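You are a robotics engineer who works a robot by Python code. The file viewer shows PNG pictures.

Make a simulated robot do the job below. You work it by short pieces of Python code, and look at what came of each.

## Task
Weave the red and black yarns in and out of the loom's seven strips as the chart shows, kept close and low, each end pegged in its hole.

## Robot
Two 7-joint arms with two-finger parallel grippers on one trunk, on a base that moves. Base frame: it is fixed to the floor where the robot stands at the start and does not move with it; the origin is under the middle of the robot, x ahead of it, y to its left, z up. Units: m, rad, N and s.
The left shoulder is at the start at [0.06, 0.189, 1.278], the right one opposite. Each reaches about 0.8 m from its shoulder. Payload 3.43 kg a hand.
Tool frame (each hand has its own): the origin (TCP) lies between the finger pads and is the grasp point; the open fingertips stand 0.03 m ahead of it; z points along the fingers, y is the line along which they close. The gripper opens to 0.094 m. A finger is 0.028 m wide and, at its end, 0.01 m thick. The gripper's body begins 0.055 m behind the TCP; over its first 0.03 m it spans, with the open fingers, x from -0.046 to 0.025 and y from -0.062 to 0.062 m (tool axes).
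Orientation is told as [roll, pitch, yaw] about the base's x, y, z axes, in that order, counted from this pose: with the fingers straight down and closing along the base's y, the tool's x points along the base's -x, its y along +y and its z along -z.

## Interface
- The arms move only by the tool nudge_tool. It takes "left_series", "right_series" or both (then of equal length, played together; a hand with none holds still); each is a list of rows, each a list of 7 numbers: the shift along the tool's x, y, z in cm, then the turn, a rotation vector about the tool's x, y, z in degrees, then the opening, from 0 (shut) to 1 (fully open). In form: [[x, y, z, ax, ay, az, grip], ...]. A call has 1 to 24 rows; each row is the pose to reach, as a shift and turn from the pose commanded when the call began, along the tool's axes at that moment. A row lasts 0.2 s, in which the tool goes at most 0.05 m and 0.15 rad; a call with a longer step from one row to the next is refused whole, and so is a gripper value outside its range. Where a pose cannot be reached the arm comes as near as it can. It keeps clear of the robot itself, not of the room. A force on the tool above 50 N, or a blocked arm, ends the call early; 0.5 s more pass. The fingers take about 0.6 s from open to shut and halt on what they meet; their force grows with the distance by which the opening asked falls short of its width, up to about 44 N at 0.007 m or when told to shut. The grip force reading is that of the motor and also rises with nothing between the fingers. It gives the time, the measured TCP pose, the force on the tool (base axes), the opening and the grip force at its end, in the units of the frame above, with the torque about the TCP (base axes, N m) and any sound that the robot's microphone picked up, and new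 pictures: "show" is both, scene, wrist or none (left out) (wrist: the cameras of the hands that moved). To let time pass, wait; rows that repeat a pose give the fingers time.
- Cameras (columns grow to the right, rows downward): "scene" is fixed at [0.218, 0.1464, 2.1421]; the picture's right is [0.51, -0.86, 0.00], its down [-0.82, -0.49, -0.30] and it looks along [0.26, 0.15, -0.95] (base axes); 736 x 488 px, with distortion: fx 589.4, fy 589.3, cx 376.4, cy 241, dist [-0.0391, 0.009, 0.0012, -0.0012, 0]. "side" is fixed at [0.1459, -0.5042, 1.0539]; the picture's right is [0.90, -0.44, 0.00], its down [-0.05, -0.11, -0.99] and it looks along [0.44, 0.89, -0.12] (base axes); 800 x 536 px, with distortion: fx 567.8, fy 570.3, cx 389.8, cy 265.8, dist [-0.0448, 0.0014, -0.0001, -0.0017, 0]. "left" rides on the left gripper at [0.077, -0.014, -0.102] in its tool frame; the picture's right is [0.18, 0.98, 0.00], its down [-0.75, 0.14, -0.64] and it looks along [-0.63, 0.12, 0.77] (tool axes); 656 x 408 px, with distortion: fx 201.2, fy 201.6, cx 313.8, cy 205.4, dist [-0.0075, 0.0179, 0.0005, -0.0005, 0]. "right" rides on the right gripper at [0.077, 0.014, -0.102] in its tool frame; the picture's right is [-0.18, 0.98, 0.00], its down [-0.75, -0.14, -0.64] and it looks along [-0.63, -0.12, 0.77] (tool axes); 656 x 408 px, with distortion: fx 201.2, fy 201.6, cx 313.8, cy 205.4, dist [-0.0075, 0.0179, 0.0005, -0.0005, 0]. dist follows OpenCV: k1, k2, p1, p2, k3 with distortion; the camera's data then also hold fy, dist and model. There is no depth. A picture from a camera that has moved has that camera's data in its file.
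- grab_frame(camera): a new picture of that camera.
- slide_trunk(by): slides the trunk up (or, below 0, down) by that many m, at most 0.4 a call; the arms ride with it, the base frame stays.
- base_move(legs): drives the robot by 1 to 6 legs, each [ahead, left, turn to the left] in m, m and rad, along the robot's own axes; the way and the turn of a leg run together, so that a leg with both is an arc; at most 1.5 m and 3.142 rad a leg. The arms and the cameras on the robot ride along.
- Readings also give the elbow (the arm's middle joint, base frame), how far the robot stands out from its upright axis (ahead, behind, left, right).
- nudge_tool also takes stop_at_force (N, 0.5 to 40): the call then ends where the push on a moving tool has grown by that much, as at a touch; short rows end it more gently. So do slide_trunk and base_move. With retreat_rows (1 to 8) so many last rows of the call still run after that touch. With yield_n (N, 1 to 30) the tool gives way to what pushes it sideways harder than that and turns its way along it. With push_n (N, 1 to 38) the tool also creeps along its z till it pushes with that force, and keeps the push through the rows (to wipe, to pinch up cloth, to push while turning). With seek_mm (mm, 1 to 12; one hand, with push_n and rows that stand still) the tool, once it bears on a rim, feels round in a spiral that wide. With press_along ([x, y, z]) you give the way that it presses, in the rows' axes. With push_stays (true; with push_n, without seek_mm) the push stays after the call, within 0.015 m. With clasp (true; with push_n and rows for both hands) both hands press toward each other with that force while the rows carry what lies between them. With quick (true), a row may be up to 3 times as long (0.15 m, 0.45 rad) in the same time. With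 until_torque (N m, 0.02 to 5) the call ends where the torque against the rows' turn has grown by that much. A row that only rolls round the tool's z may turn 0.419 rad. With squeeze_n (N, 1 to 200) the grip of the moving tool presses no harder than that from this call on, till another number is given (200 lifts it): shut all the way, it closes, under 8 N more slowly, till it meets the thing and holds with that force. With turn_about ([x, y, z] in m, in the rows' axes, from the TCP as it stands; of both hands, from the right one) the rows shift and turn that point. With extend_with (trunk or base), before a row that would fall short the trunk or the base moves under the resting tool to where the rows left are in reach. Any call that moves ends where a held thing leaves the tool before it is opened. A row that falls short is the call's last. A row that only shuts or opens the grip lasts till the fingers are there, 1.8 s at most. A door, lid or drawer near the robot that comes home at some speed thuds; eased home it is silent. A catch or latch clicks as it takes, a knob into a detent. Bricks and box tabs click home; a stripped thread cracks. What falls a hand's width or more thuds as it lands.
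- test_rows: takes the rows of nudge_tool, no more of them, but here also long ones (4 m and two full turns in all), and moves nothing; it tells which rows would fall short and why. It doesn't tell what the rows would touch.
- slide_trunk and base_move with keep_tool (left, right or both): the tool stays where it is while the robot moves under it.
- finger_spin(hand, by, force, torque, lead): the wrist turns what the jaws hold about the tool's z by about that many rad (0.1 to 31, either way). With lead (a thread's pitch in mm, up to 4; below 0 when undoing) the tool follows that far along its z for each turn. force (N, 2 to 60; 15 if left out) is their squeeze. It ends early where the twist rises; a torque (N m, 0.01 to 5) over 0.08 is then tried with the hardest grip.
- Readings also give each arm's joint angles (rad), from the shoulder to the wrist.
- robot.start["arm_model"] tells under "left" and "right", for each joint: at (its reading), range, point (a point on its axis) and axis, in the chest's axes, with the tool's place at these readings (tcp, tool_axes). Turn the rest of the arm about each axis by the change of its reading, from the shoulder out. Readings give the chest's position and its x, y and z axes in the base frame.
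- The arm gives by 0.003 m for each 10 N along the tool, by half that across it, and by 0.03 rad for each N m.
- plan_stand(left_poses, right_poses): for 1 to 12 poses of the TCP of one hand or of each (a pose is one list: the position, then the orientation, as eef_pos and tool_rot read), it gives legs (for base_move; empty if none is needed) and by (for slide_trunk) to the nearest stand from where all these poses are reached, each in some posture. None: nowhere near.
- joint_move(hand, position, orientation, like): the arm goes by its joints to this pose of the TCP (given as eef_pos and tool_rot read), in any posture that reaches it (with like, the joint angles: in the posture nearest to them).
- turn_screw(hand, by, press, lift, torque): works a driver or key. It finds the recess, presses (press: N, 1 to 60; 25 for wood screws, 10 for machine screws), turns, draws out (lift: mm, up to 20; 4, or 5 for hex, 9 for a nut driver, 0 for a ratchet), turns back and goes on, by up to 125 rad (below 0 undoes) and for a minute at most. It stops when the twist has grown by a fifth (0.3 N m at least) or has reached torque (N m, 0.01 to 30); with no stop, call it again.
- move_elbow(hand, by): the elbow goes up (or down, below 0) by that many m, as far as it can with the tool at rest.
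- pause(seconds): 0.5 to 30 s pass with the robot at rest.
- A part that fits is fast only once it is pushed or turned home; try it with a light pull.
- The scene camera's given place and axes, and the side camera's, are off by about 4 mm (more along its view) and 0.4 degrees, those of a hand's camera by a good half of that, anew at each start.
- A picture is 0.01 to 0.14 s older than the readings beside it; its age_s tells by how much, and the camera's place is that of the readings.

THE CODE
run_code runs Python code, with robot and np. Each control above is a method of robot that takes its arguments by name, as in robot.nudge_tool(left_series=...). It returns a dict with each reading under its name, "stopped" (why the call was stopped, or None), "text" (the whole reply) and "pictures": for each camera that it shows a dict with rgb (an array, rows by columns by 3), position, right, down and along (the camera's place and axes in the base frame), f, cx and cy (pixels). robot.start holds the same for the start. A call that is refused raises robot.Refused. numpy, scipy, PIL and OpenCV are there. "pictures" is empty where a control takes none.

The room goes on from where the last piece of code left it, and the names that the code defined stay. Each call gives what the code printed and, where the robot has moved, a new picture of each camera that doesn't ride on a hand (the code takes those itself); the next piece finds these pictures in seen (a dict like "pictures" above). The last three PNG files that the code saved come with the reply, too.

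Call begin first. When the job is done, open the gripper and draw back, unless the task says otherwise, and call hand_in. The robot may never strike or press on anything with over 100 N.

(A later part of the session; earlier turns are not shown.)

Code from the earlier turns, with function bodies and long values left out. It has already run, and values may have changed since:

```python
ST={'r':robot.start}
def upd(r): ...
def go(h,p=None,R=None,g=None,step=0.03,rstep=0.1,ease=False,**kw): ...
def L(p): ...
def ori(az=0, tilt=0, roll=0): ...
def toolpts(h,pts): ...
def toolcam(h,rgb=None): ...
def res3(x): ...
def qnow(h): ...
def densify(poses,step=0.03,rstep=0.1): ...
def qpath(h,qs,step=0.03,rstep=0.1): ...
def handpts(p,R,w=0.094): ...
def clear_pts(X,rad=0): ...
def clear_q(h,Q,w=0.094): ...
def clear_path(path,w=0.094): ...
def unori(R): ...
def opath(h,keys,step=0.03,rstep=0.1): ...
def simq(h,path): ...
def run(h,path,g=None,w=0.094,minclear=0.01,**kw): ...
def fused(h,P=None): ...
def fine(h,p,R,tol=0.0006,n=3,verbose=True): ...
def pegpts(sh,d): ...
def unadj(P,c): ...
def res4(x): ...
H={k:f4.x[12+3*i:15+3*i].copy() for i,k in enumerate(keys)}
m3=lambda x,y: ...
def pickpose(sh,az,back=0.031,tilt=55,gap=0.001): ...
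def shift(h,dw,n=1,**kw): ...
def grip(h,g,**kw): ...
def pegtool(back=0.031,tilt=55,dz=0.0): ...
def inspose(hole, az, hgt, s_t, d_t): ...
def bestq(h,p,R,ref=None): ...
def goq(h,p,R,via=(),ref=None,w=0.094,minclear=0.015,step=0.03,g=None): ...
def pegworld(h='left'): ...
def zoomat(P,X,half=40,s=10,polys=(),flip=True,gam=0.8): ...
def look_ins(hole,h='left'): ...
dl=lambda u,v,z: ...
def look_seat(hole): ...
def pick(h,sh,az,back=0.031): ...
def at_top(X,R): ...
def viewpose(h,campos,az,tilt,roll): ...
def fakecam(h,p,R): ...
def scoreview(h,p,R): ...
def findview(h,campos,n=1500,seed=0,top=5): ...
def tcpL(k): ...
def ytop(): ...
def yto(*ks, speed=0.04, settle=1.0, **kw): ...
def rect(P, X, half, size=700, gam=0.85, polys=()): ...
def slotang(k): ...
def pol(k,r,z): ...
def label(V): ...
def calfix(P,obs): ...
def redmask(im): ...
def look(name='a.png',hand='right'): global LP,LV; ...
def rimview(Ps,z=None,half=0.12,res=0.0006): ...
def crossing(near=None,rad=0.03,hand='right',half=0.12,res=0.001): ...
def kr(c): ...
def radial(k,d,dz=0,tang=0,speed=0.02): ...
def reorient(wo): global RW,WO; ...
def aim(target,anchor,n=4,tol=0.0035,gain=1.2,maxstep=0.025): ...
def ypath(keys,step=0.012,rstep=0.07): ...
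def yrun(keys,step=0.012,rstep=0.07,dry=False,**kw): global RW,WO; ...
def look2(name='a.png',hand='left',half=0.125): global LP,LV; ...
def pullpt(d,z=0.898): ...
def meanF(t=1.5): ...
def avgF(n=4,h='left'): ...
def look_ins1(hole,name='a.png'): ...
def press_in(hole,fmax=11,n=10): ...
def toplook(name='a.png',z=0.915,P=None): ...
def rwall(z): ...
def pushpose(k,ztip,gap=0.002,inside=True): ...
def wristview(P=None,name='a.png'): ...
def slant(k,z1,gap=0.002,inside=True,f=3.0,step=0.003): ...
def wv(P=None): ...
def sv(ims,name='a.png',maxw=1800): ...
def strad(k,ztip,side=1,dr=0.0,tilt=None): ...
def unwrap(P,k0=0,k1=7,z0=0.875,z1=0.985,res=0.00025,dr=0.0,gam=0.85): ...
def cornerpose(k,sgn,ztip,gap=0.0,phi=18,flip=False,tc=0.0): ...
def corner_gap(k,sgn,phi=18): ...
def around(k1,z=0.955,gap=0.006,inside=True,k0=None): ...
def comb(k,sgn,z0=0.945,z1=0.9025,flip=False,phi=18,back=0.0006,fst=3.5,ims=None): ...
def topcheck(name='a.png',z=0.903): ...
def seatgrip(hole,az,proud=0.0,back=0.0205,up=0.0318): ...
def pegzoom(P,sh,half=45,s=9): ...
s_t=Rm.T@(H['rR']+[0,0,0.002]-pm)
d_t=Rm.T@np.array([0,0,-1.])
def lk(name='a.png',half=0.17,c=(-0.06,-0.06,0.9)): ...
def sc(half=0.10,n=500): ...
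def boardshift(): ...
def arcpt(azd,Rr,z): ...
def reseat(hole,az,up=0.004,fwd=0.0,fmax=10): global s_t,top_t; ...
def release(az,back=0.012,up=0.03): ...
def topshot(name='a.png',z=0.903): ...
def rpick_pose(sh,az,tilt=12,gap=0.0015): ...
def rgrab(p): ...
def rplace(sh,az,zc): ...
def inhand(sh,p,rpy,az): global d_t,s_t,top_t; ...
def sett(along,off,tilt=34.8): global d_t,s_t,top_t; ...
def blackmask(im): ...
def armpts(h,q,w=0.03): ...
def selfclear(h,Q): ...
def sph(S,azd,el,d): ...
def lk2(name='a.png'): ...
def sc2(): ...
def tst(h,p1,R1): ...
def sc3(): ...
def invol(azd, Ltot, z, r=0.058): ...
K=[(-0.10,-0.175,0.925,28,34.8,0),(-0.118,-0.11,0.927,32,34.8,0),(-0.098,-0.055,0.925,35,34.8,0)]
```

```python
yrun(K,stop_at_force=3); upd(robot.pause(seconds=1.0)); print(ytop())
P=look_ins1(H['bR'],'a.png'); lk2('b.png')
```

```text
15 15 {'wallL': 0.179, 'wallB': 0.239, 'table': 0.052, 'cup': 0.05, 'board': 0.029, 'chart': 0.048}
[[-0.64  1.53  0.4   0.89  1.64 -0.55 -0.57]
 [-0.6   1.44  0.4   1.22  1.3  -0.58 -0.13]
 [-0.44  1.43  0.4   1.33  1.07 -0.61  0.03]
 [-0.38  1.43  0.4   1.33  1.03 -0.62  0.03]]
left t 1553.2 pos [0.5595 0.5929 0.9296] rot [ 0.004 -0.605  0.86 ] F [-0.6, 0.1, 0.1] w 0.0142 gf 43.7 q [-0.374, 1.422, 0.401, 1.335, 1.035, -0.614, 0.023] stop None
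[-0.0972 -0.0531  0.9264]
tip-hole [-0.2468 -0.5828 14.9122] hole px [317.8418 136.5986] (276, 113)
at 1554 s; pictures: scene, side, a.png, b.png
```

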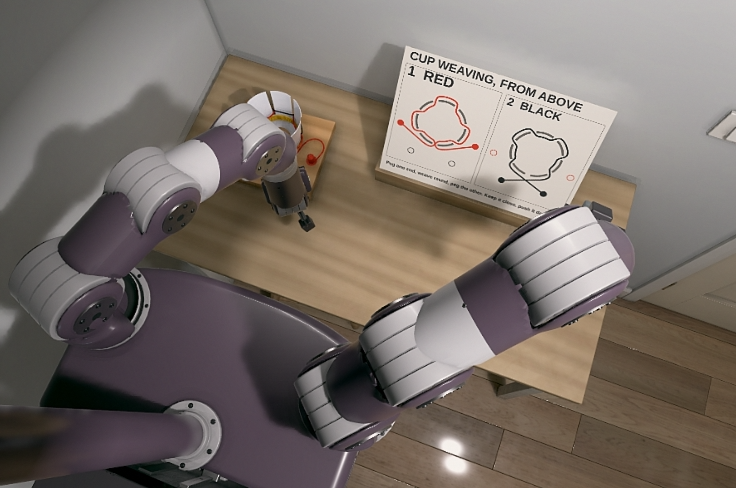

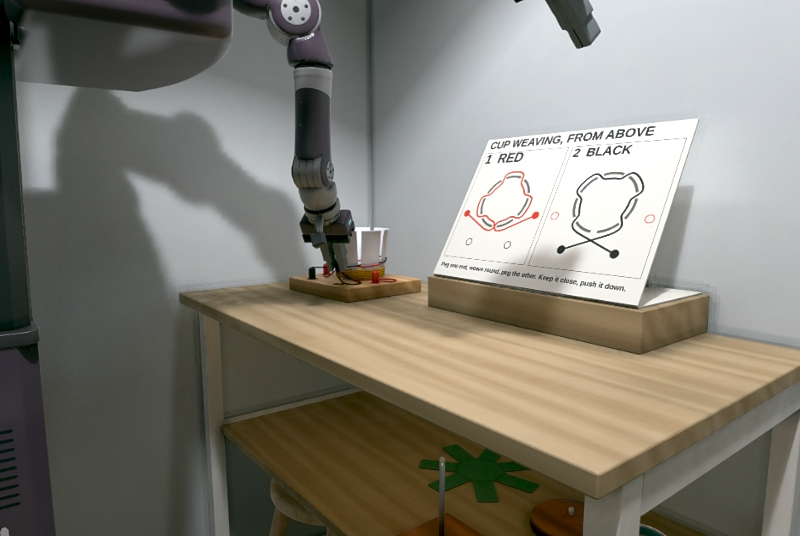

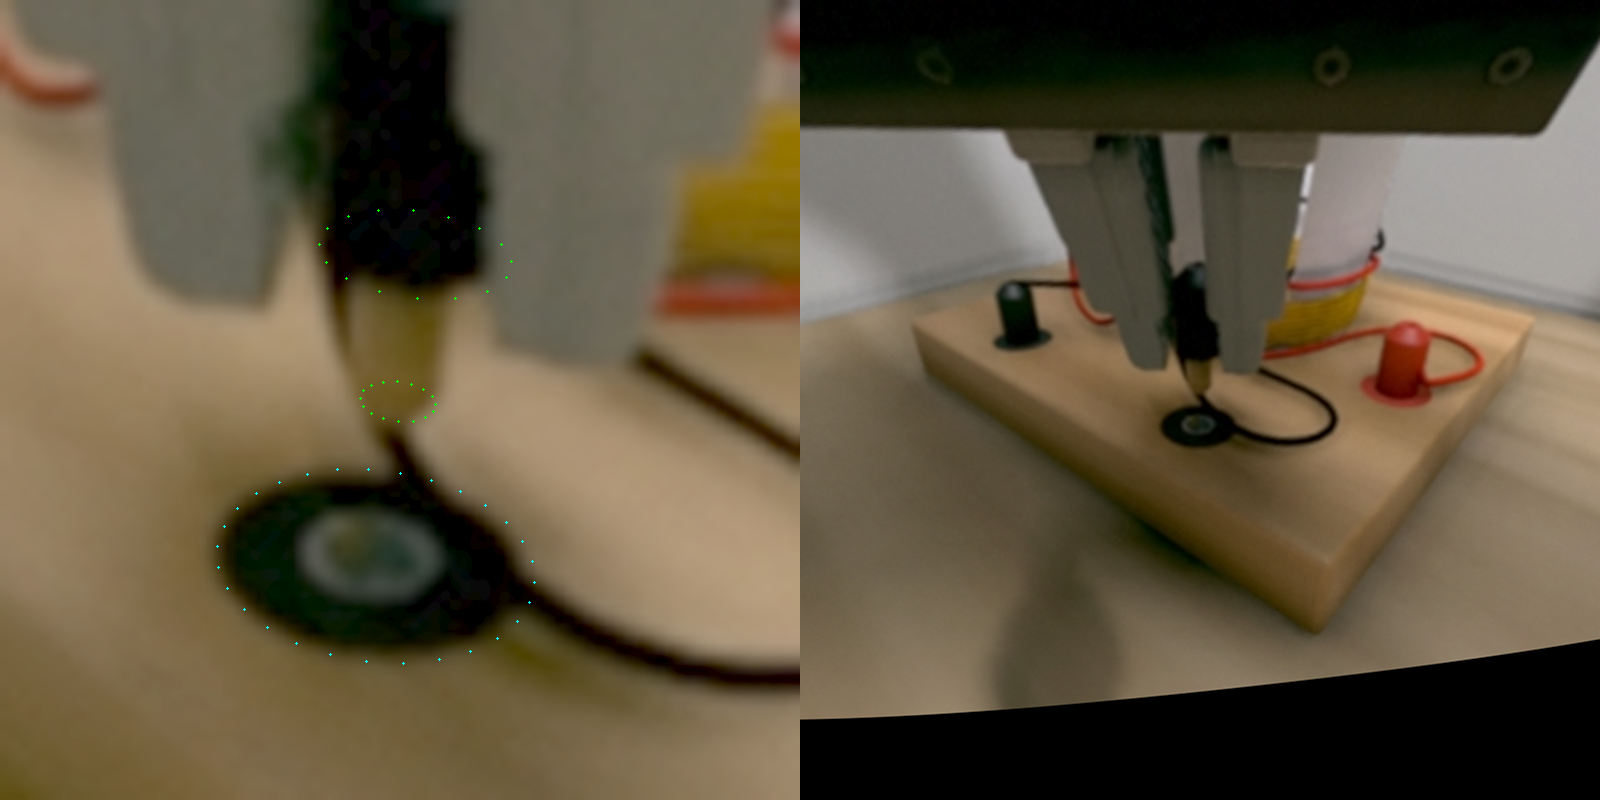

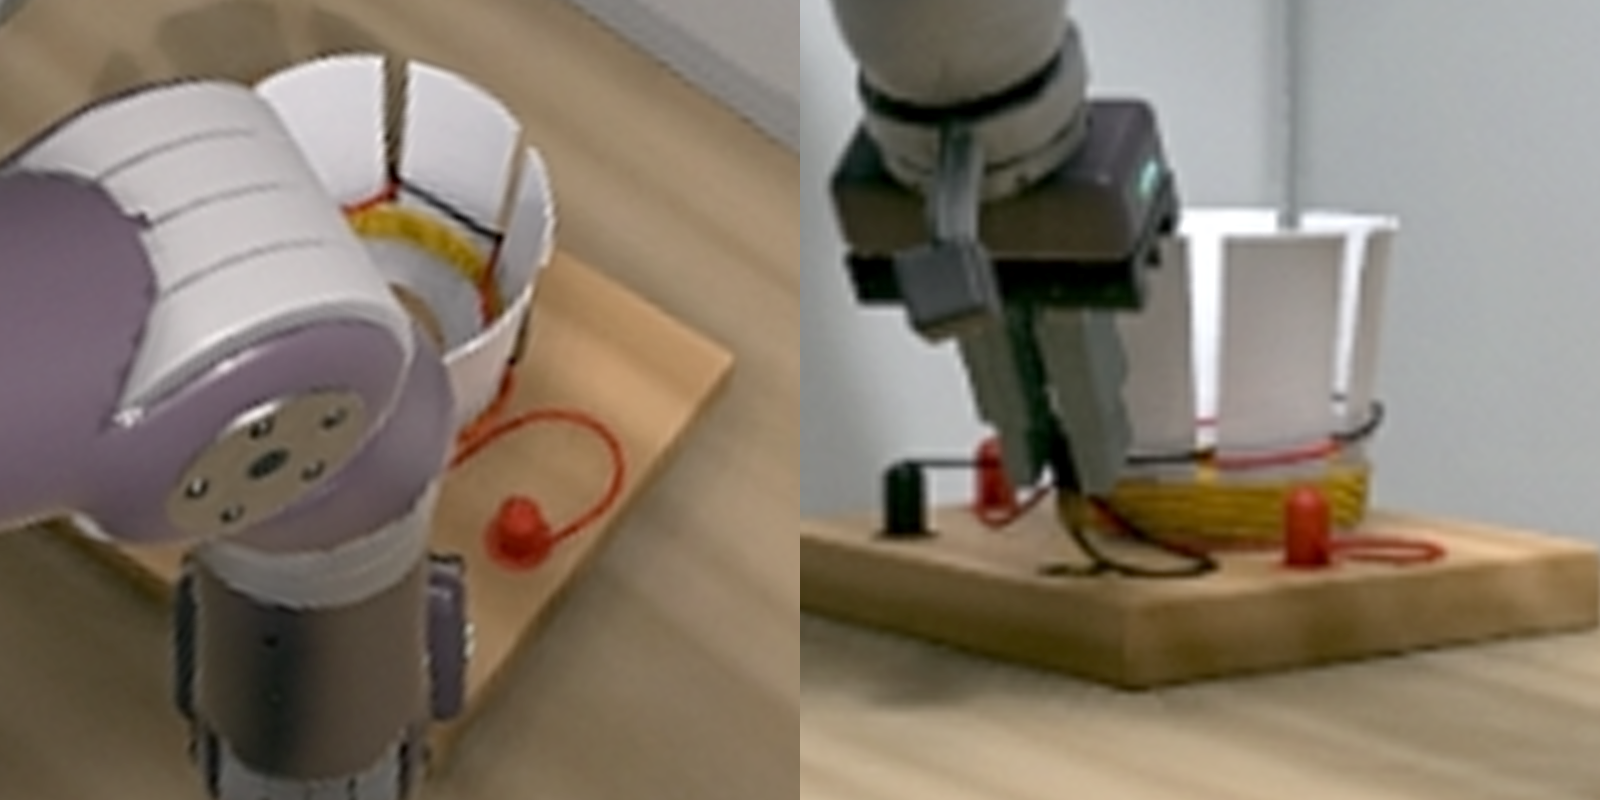

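```python
az=35
p,R,_=inspose(H['bR'],az,0.003,s_t,d_t); go('left',p,R,step=0.004,stop_at_force=3); fine('left',p,R)
P=look_ins1(H['bR'],'a.png')
```

```text
err mm [-1.6 -1.1 -0. ] deg [ 0.17  0.01 -0.06]
  err mm [ 0.6 -0.1 -0.1] deg [ 0.25 -0.03 -0.02]
  err mm [-0.6 -0.4 -0.4] deg [-0.38 -0.29 -0.17]
  err mm [ 0.4  0.8 -0.5] deg [-0.2   0.25  0.28]
tip-hole [-0.1482 -0.8795  3.5465] hole px [317.0156 149.1014] (275, 126)
at 1560 s; pictures: scene, side, a.png
```

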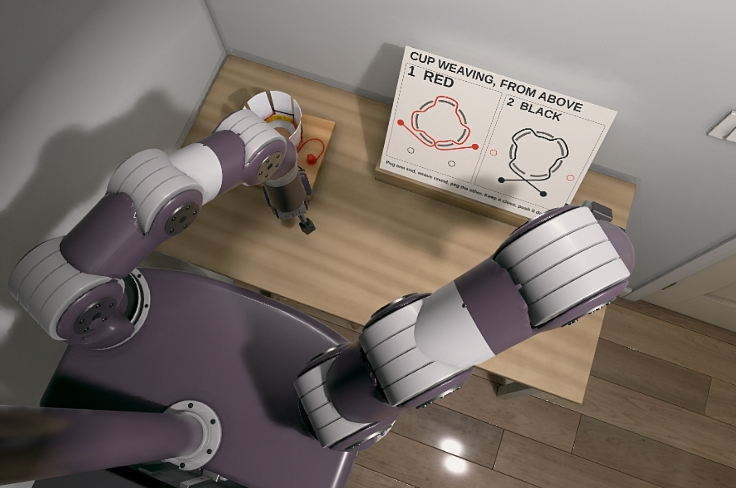

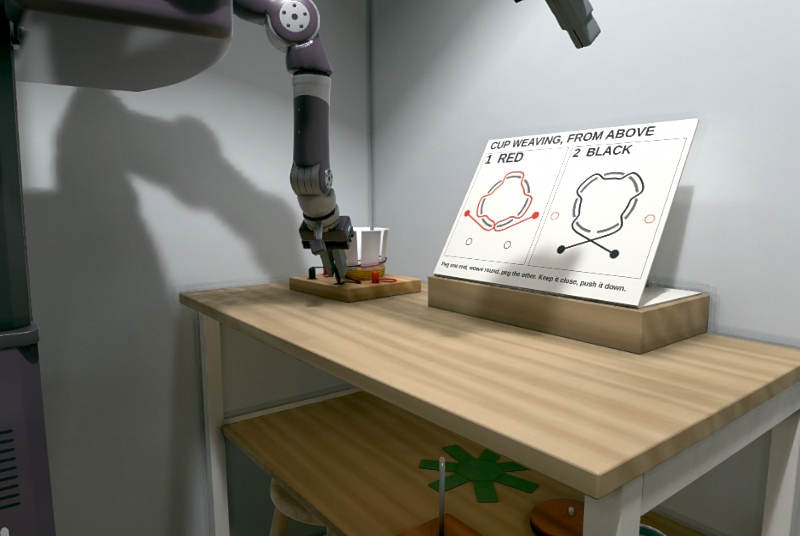

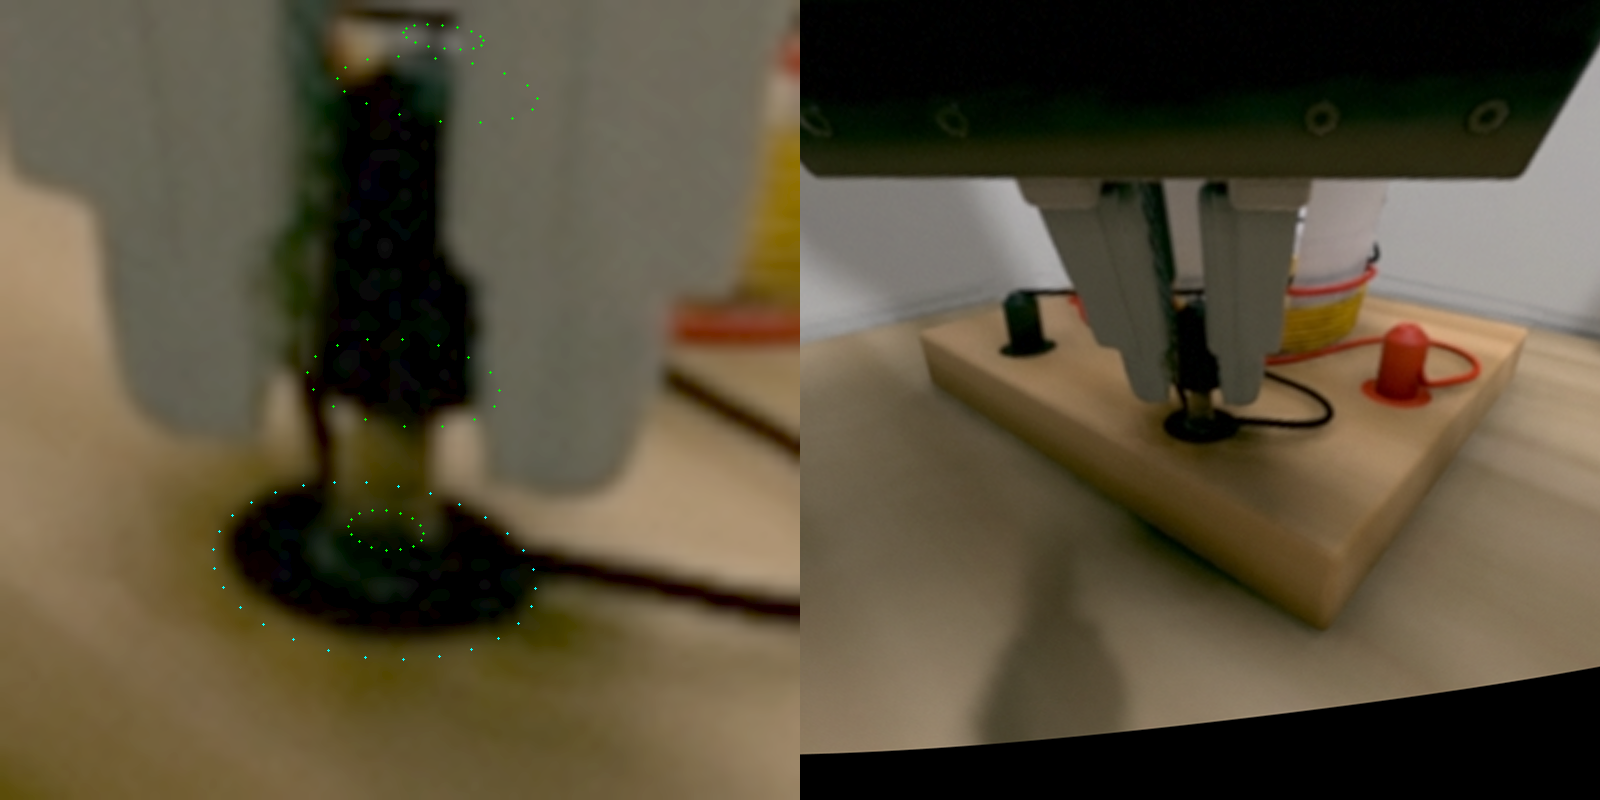

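```python
okk=press_in(H['bR'],fmax=9); P=look_ins1(H['bR'],'a.png')
```

```text
tip [-1.1 -0.7  4.4] [ 0.2 -0.6 -0.4] True
not in
tip-hole [-1.0537 -0.6964  4.373 ] hole px [316.3302 148.7544] (274, 125)
at 1562 s; pictures: scene, side, a.png
```

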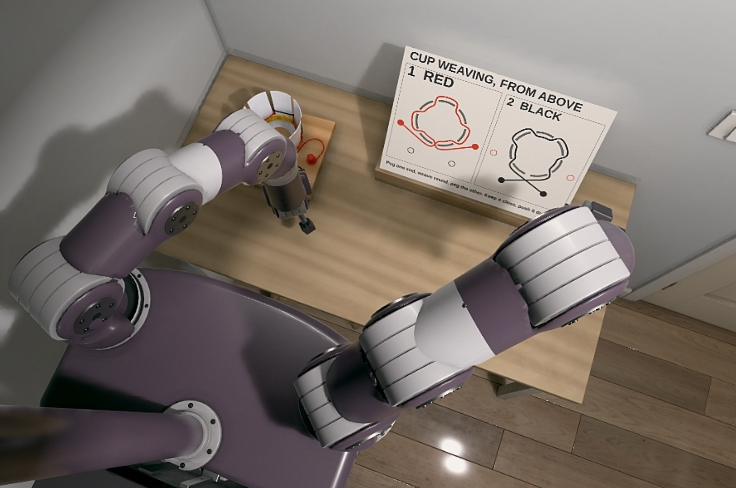

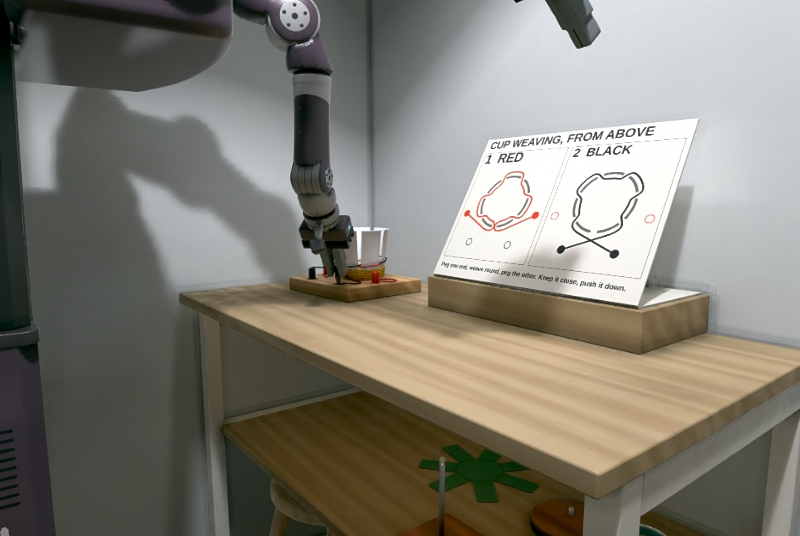

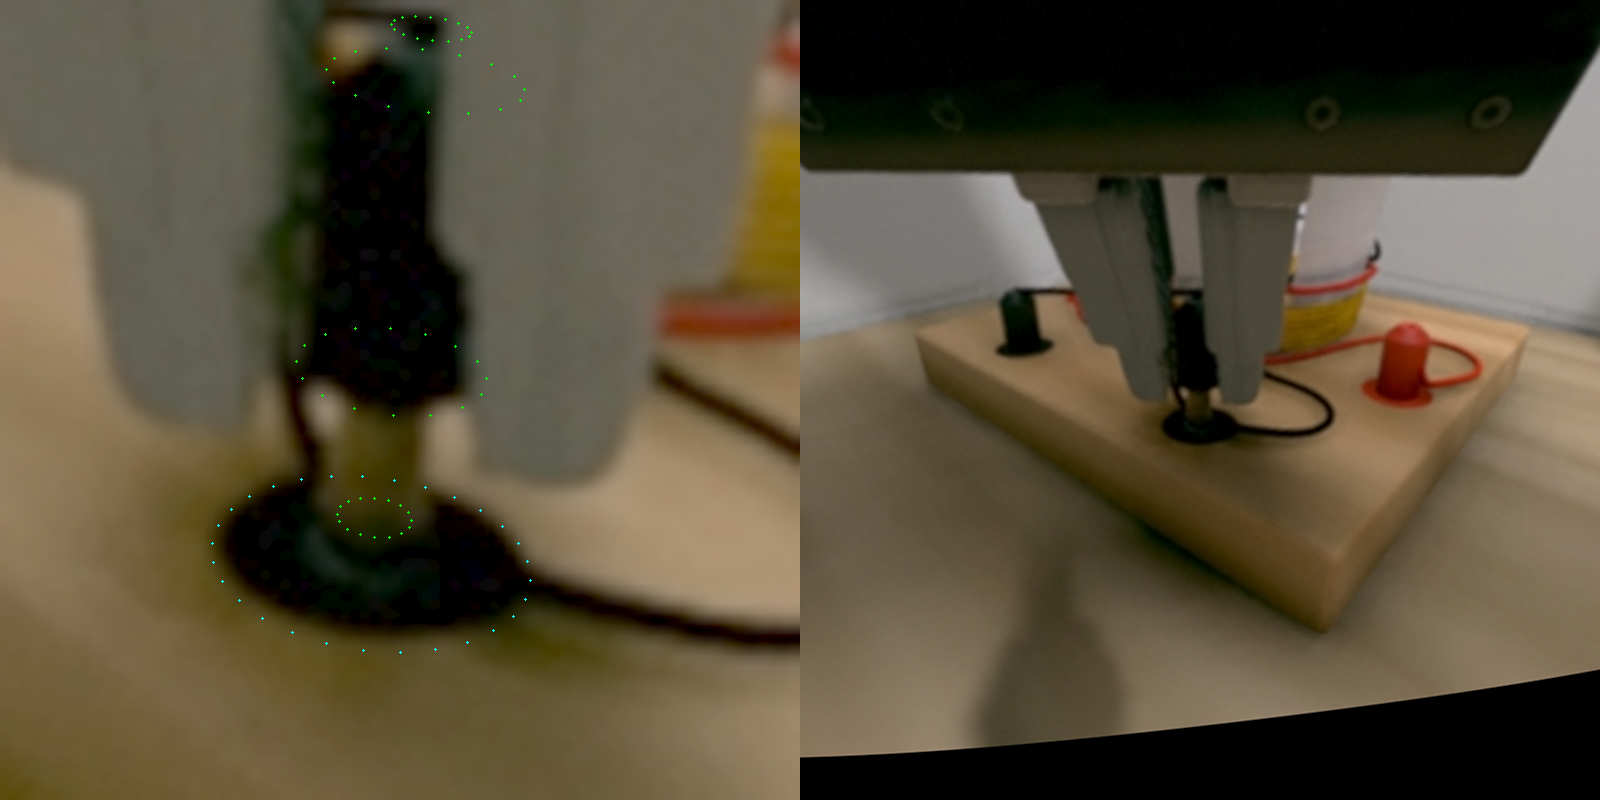

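```python
r=shift('left',[0,0,0.010],n=5,stop_at_force=5); print(r['stopped'],r['left_force']); upd(robot.pause(seconds=0.5)); P=look_ins1(H['bR'],'a.png'); print(ST['r']['text'])
```

```text
None [0.1, 0.6, -0.4]
tip-hole [-0.8714 -1.7562 15.383 ] hole px [317.7346 138.1971] (276, 114)
time: 1564.3
left_eef_pos: [0.5597, 0.5916, 0.9307]
left_tool_rot: [-0.001, -0.609, 0.864]
left_force: [-0.1, 0.2, 0.3]
left_mean force: [-0.17, 0.02, -0.02]
left_ft_torque: [-0.02, 0.01, 0.01]
left_grip_width: 0.0142
left_gripper_force: 43.9
left_joint angles: [-0.38, 1.421, 0.41, 1.333, 1.03, -0.62, 0.037]
left_elbow: [0.4514, 0.5115, 1.3707]
right_eef_pos: [0.6571, 0.0243, 1.2606]
right_tool_rot: [0.0, -0.785, 0.08]
right_force: [-0.2, -0.6, -0.5]
right_mean force: [0.16, -0.13, 0.31]
right_ft_torque: [-0.02, 0.04, -0.05]
right_grip_width: 0.0005
right_gripper_force: 0.0
right_joint angles: [0.757, 0.546, 0.19, 2.059, -0.977, -0.545, 0.407]
right_elbow: [0.4055, 0.0828, 1.6509]
trunk travel left (down, up): [-0.993, -0.003]
robot x, y, heading: [0.1303, 0.3718, 0.18]
stands out: [0.493, 0.264, 0.272, 0.484]
chest position: [0.1339, 0.3713, 1.421]
chest axes: [[0.9833, 0.1821, -0.0017], [-0.1821, 0.9833, 0.0012], [0.0019, -0.0009, 1.0]]
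stops so far: 1
at 1564 s; pictures: scene, side, a.png
```

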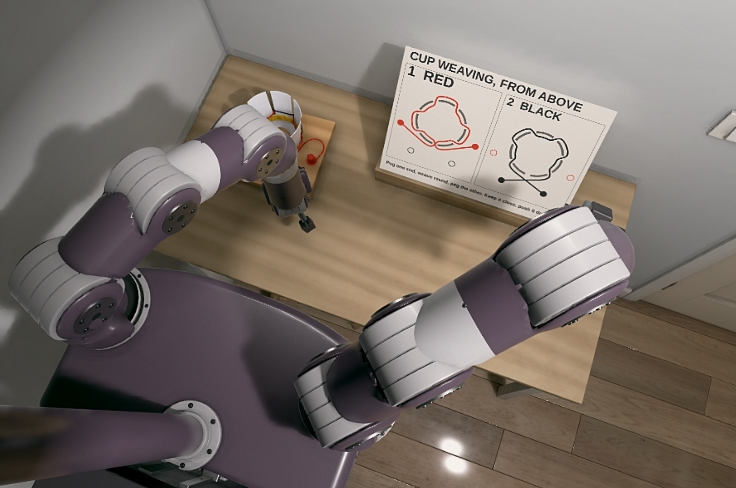

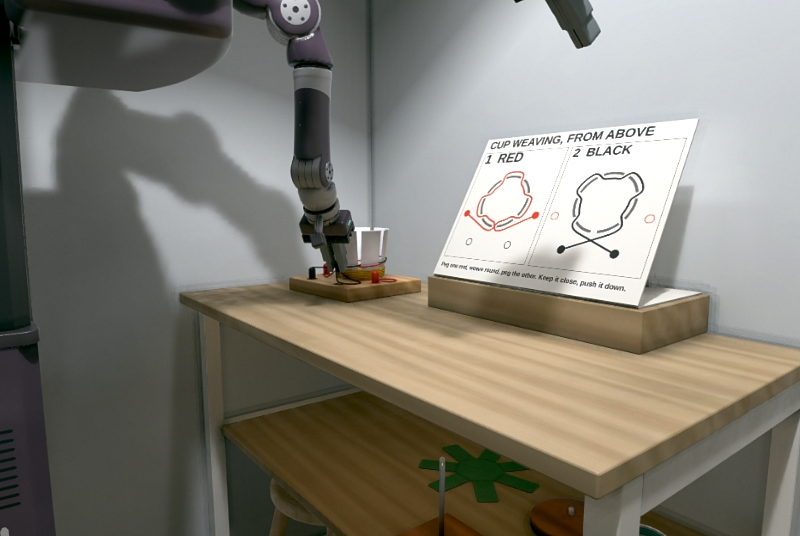

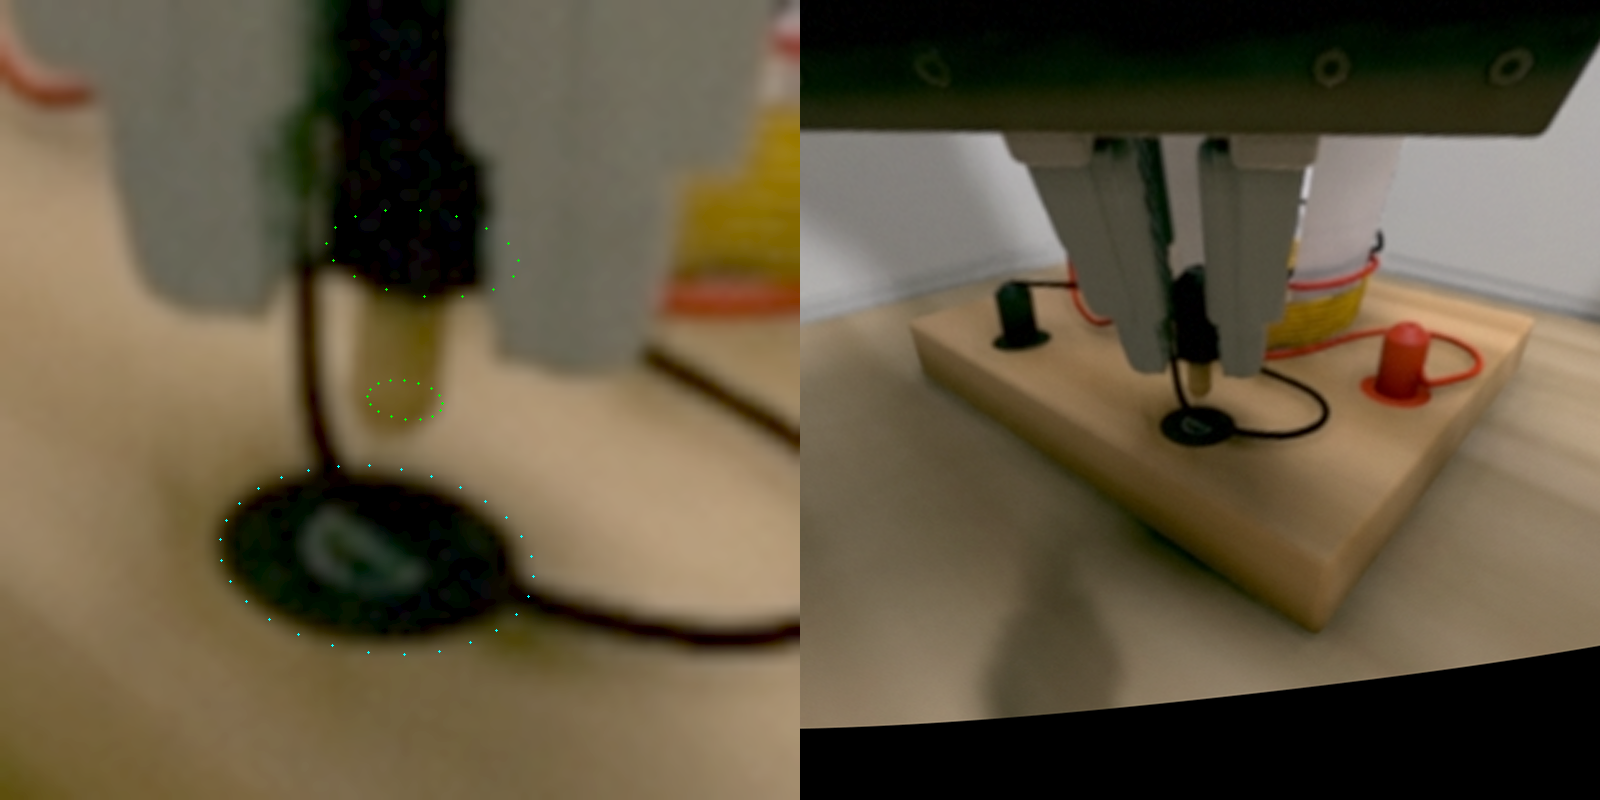

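```python
t0=ytop(); WO=(35,34.8,0); RW=ori(*WO)
K=[(-0.078,-0.068,0.926,22,34.8,0),(-0.078,-0.068,0.918,22,34.8,0),(-0.096,-0.052,0.924,22,34.8,0)]
yrun(K,step=0.006,stop_at_force=3); upd(robot.pause(seconds=1.0)); P=look_ins1(H['bR'],'a.png')
```

```text
9 9 {'wallL': 0.179, 'wallB': 0.259, 'table': 0.051, 'cup': 0.038, 'board': 0.023, 'chart': 0.143}
[[-0.37  1.43  0.4   1.33  0.95 -0.62  0.03]
 [-0.32  1.44  0.4   1.38  0.69 -0.66  0.09]
 [-0.31  1.43  0.4   1.41  0.67 -0.69  0.12]]
left t 1566.8 pos [0.5559 0.5993 0.9245] rot [-0.008 -0.604  0.634] F [0.3, -0.7, 0.3] w 0.0142 gf 44.3 q [-0.305, 1.381, 0.51, 1.346, 0.661, -0.677, 0.112] stop None
tip-hole [ 0.095   1.4708 10.1698] hole px [315.6117 140.5836] (274, 117)
at 1568 s; pictures: scene, side, a.png
```

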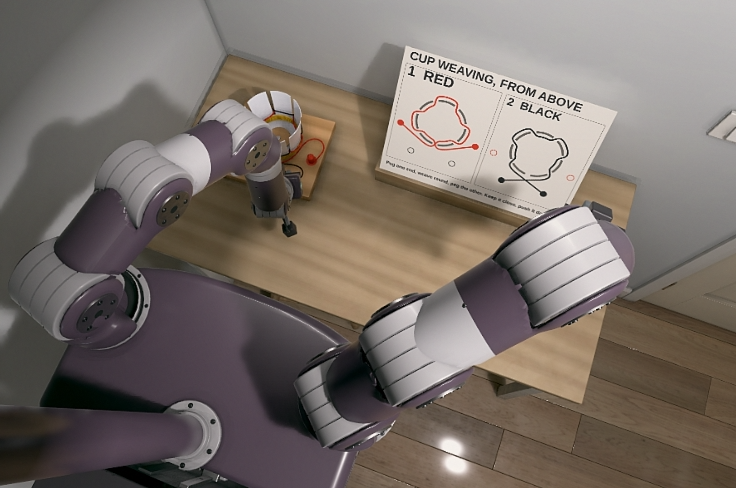

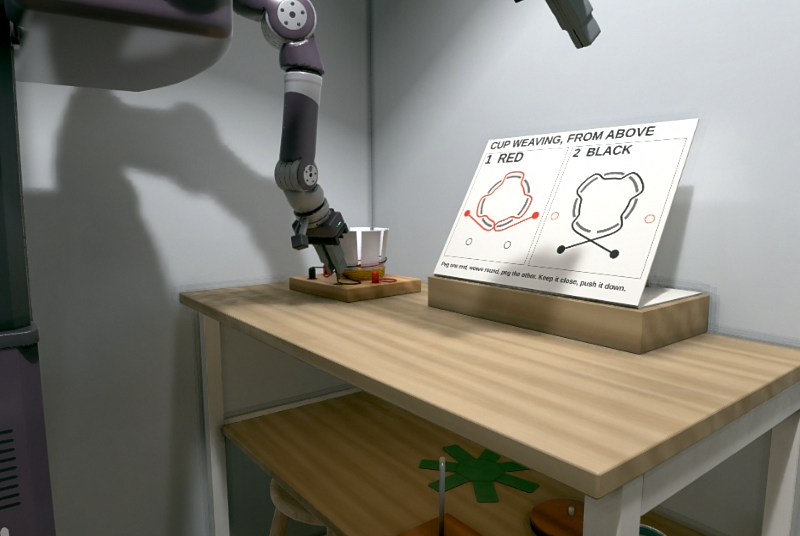

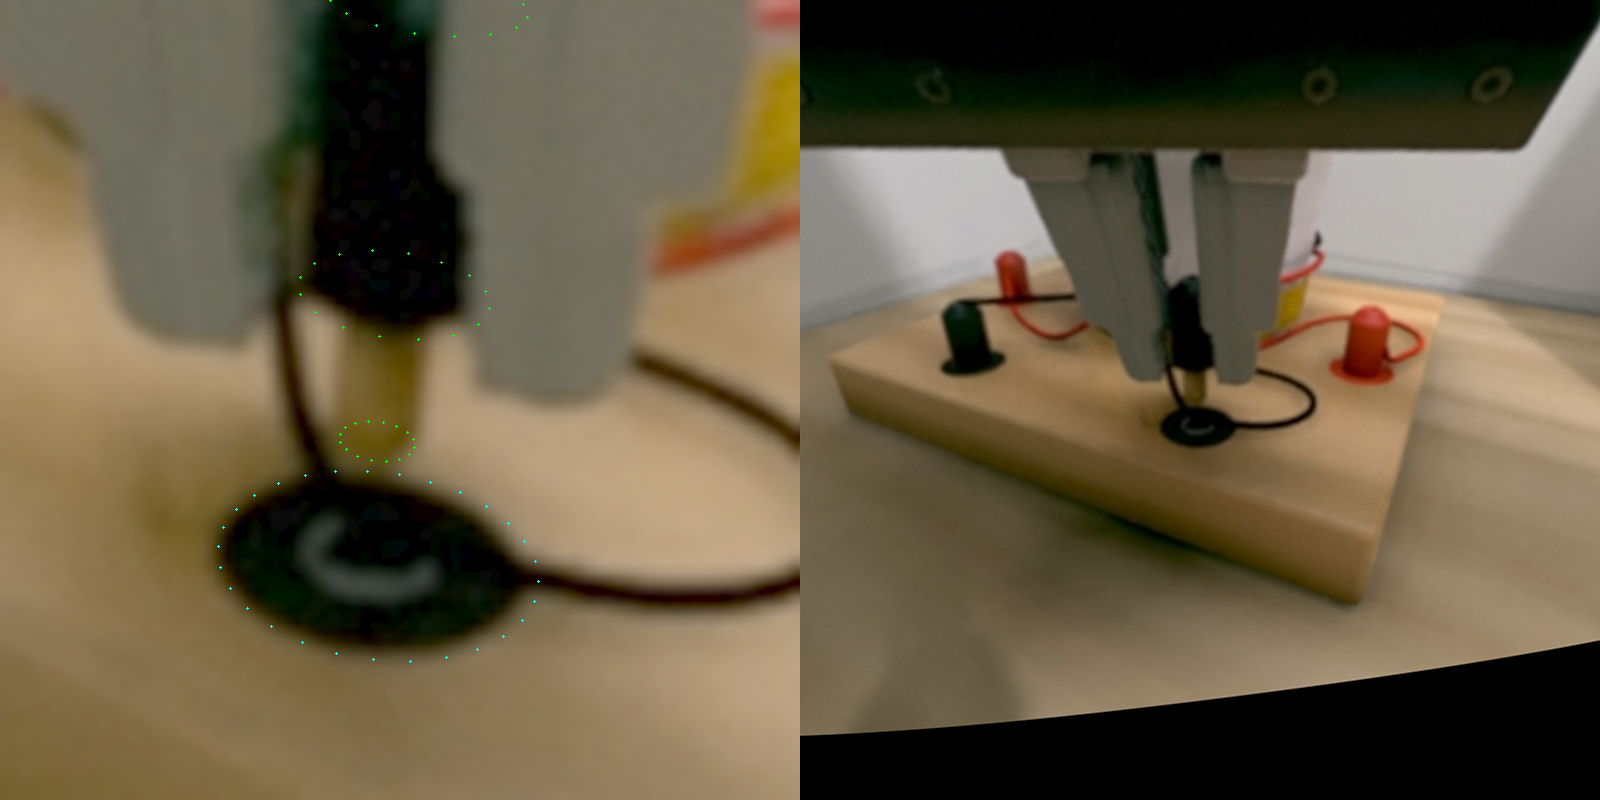

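```python
K=[(-0.096,-0.055,0.935,22,34.8,0),(-0.085,-0.135,0.935,20,34.8,0),(-0.078,-0.125,0.917,20,34.8,0),(-0.072,-0.075,0.917,20,34.8,0),(-0.096,-0.052,0.917,20,34.8,0)]
yrun(K,step=0.008,stop_at_force=3); upd(robot.pause(seconds=1.0)); P=look_ins1(H['bR'],'a.png'); lk2('b.png')
```

```text
26 26 {'wallL': 0.179, 'wallB': 0.255, 'table': 0.048, 'cup': 0.038, 'board': 0.021, 'chart': 0.102}
[[-0.31  1.42  0.4   1.43  0.67 -0.69  0.12]
 [-0.42  1.4   0.4   1.37  0.81 -0.63  0.05]
 [-0.49  1.43  0.4   1.25  0.98 -0.57 -0.08]
 [-0.38  1.47  0.4   1.25  0.82 -0.59 -0.03]
 [-0.3   1.46  0.4   1.38  0.63 -0.68  0.11]
 [-0.3   1.46  0.4   1.39  0.62 -0.69  0.12]]
left t 1577.2 pos [0.5544 0.5972 0.9191] rot [ 0.    -0.609  0.599] F [0.1, 0.9, 0.2] w 0.0142 gf 43.8 q [-0.304, 1.395, 0.531, 1.318, 0.632, -0.689, 0.106] stop None
tip-hole [-0.9217  0.5366  4.1598] hole px [314.642  147.8884] (273, 125)
at 1578 s; pictures: scene, side, a.png, b.png
```

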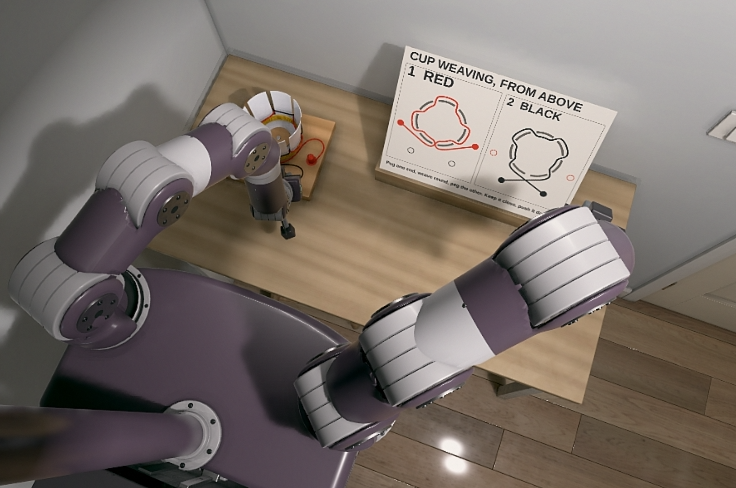

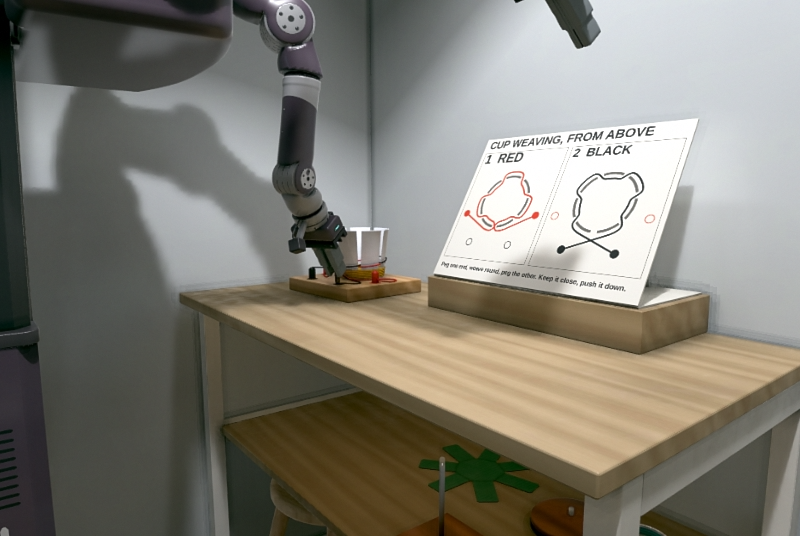

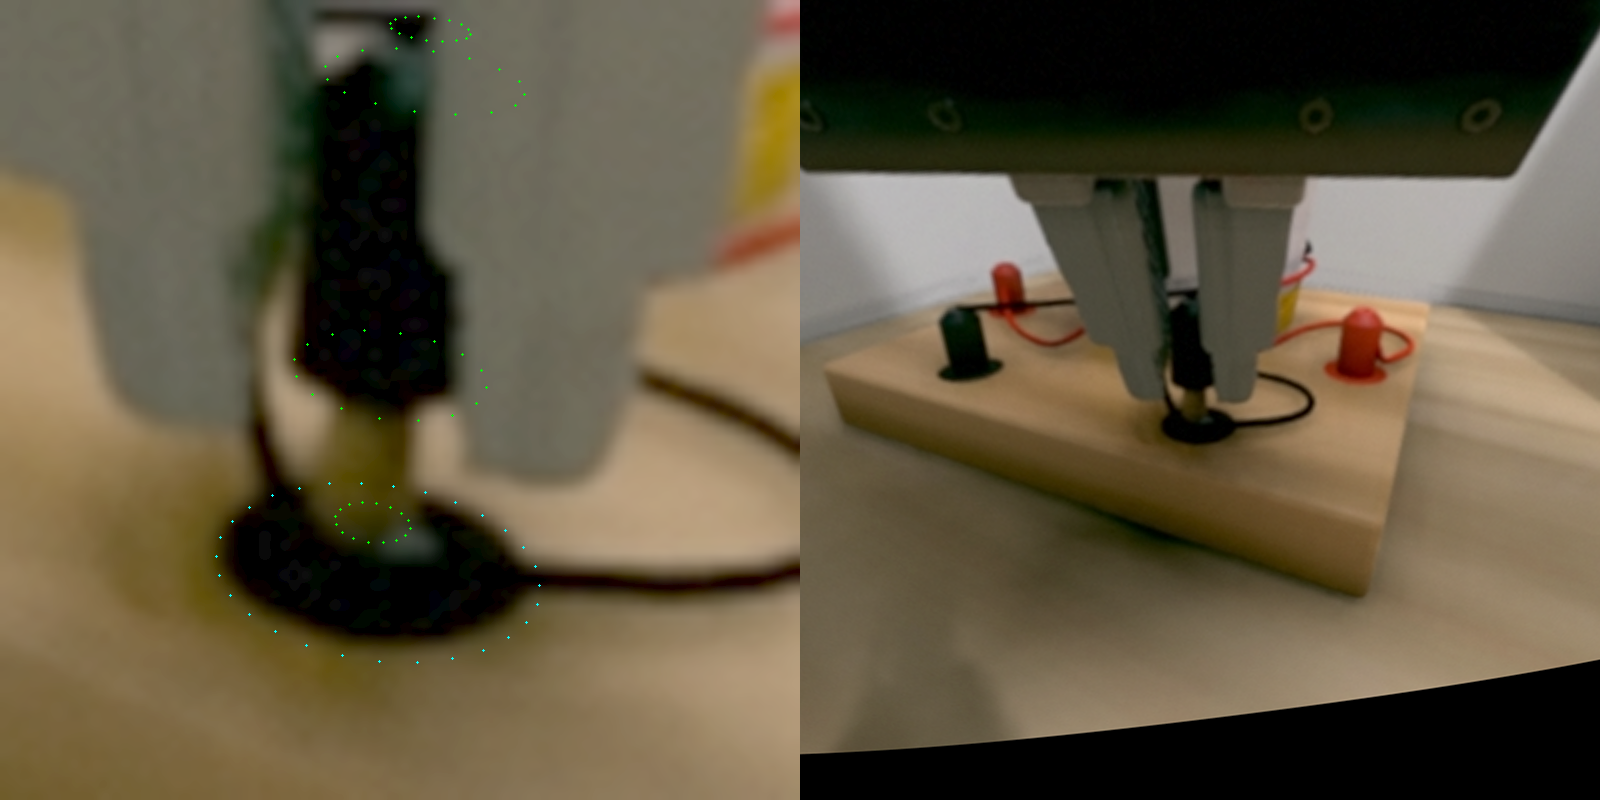

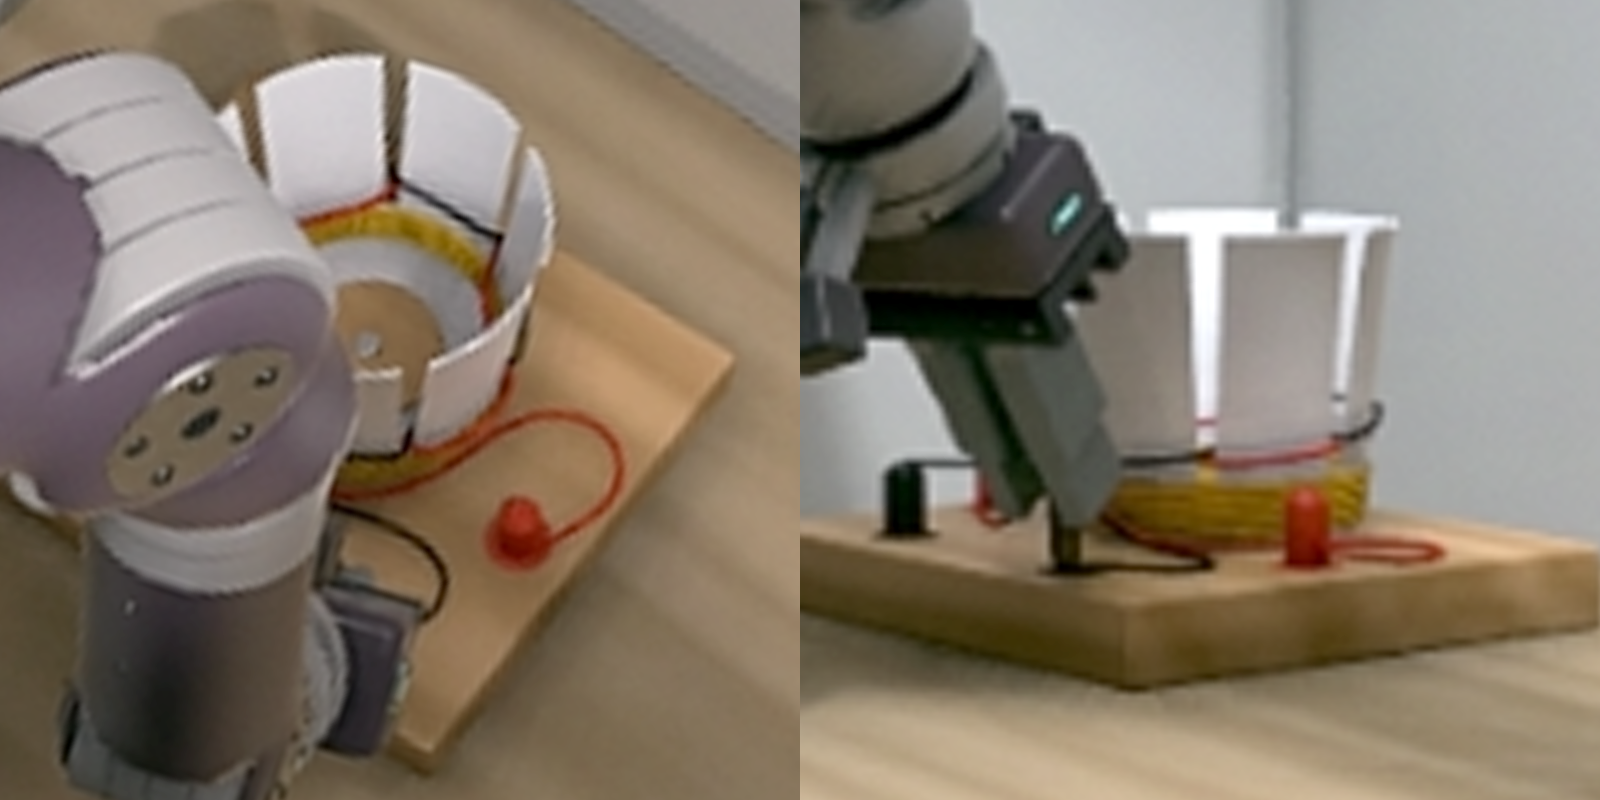

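```python
K=[(-0.0965,-0.0515,0.9135,20,34.8,0),(-0.112,-0.056,0.9135,20,34.8,0),(-0.096,-0.052,0.9135,20,34.8,0)]
yrun(K,step=0.003,stop_at_force=3); upd(robot.pause(seconds=1.0)); P=look_ins1(H['bR'],'a.png'); lk2('b.png')
```

```text
16 16 {'wallL': 0.179, 'wallB': 0.281, 'table': 0.045, 'cup': 0.048, 'board': 0.018, 'chart': 0.164}
[[-0.3   1.46  0.4   1.39  0.62 -0.7   0.12]
 [-0.32  1.47  0.4   1.42  0.62 -0.72  0.15]
 [-0.31  1.47  0.4   1.4   0.62 -0.7   0.13]
 [-0.3   1.47  0.4   1.38  0.62 -0.69  0.11]]
STOPPED stopped in row 4 (left hand): the force on the tool changed by as much as was asked; the commanded pose now lies on the row's line, as far along as the tool got
left t 1579.4 pos [0.5549 0.5965 0.9177] rot [-0.002 -0.612  0.599] F [0.2, -0.9, 1.6] w 0.0142 gf 43.8 q [-0.304, 1.4, 0.529, 1.311, 0.634, -0.689, 0.106] stop stopped in row 4 (left hand): the force on the tool changed by as much as was asked; the commanded pose now lies on the row's line, as far along as the tool got
tip-hole [-1.7099 -0.0202  4.0049] hole px [314.0031 148.0703] (272, 125)
at 1581 s; pictures: scene, side, a.png, b.png
```

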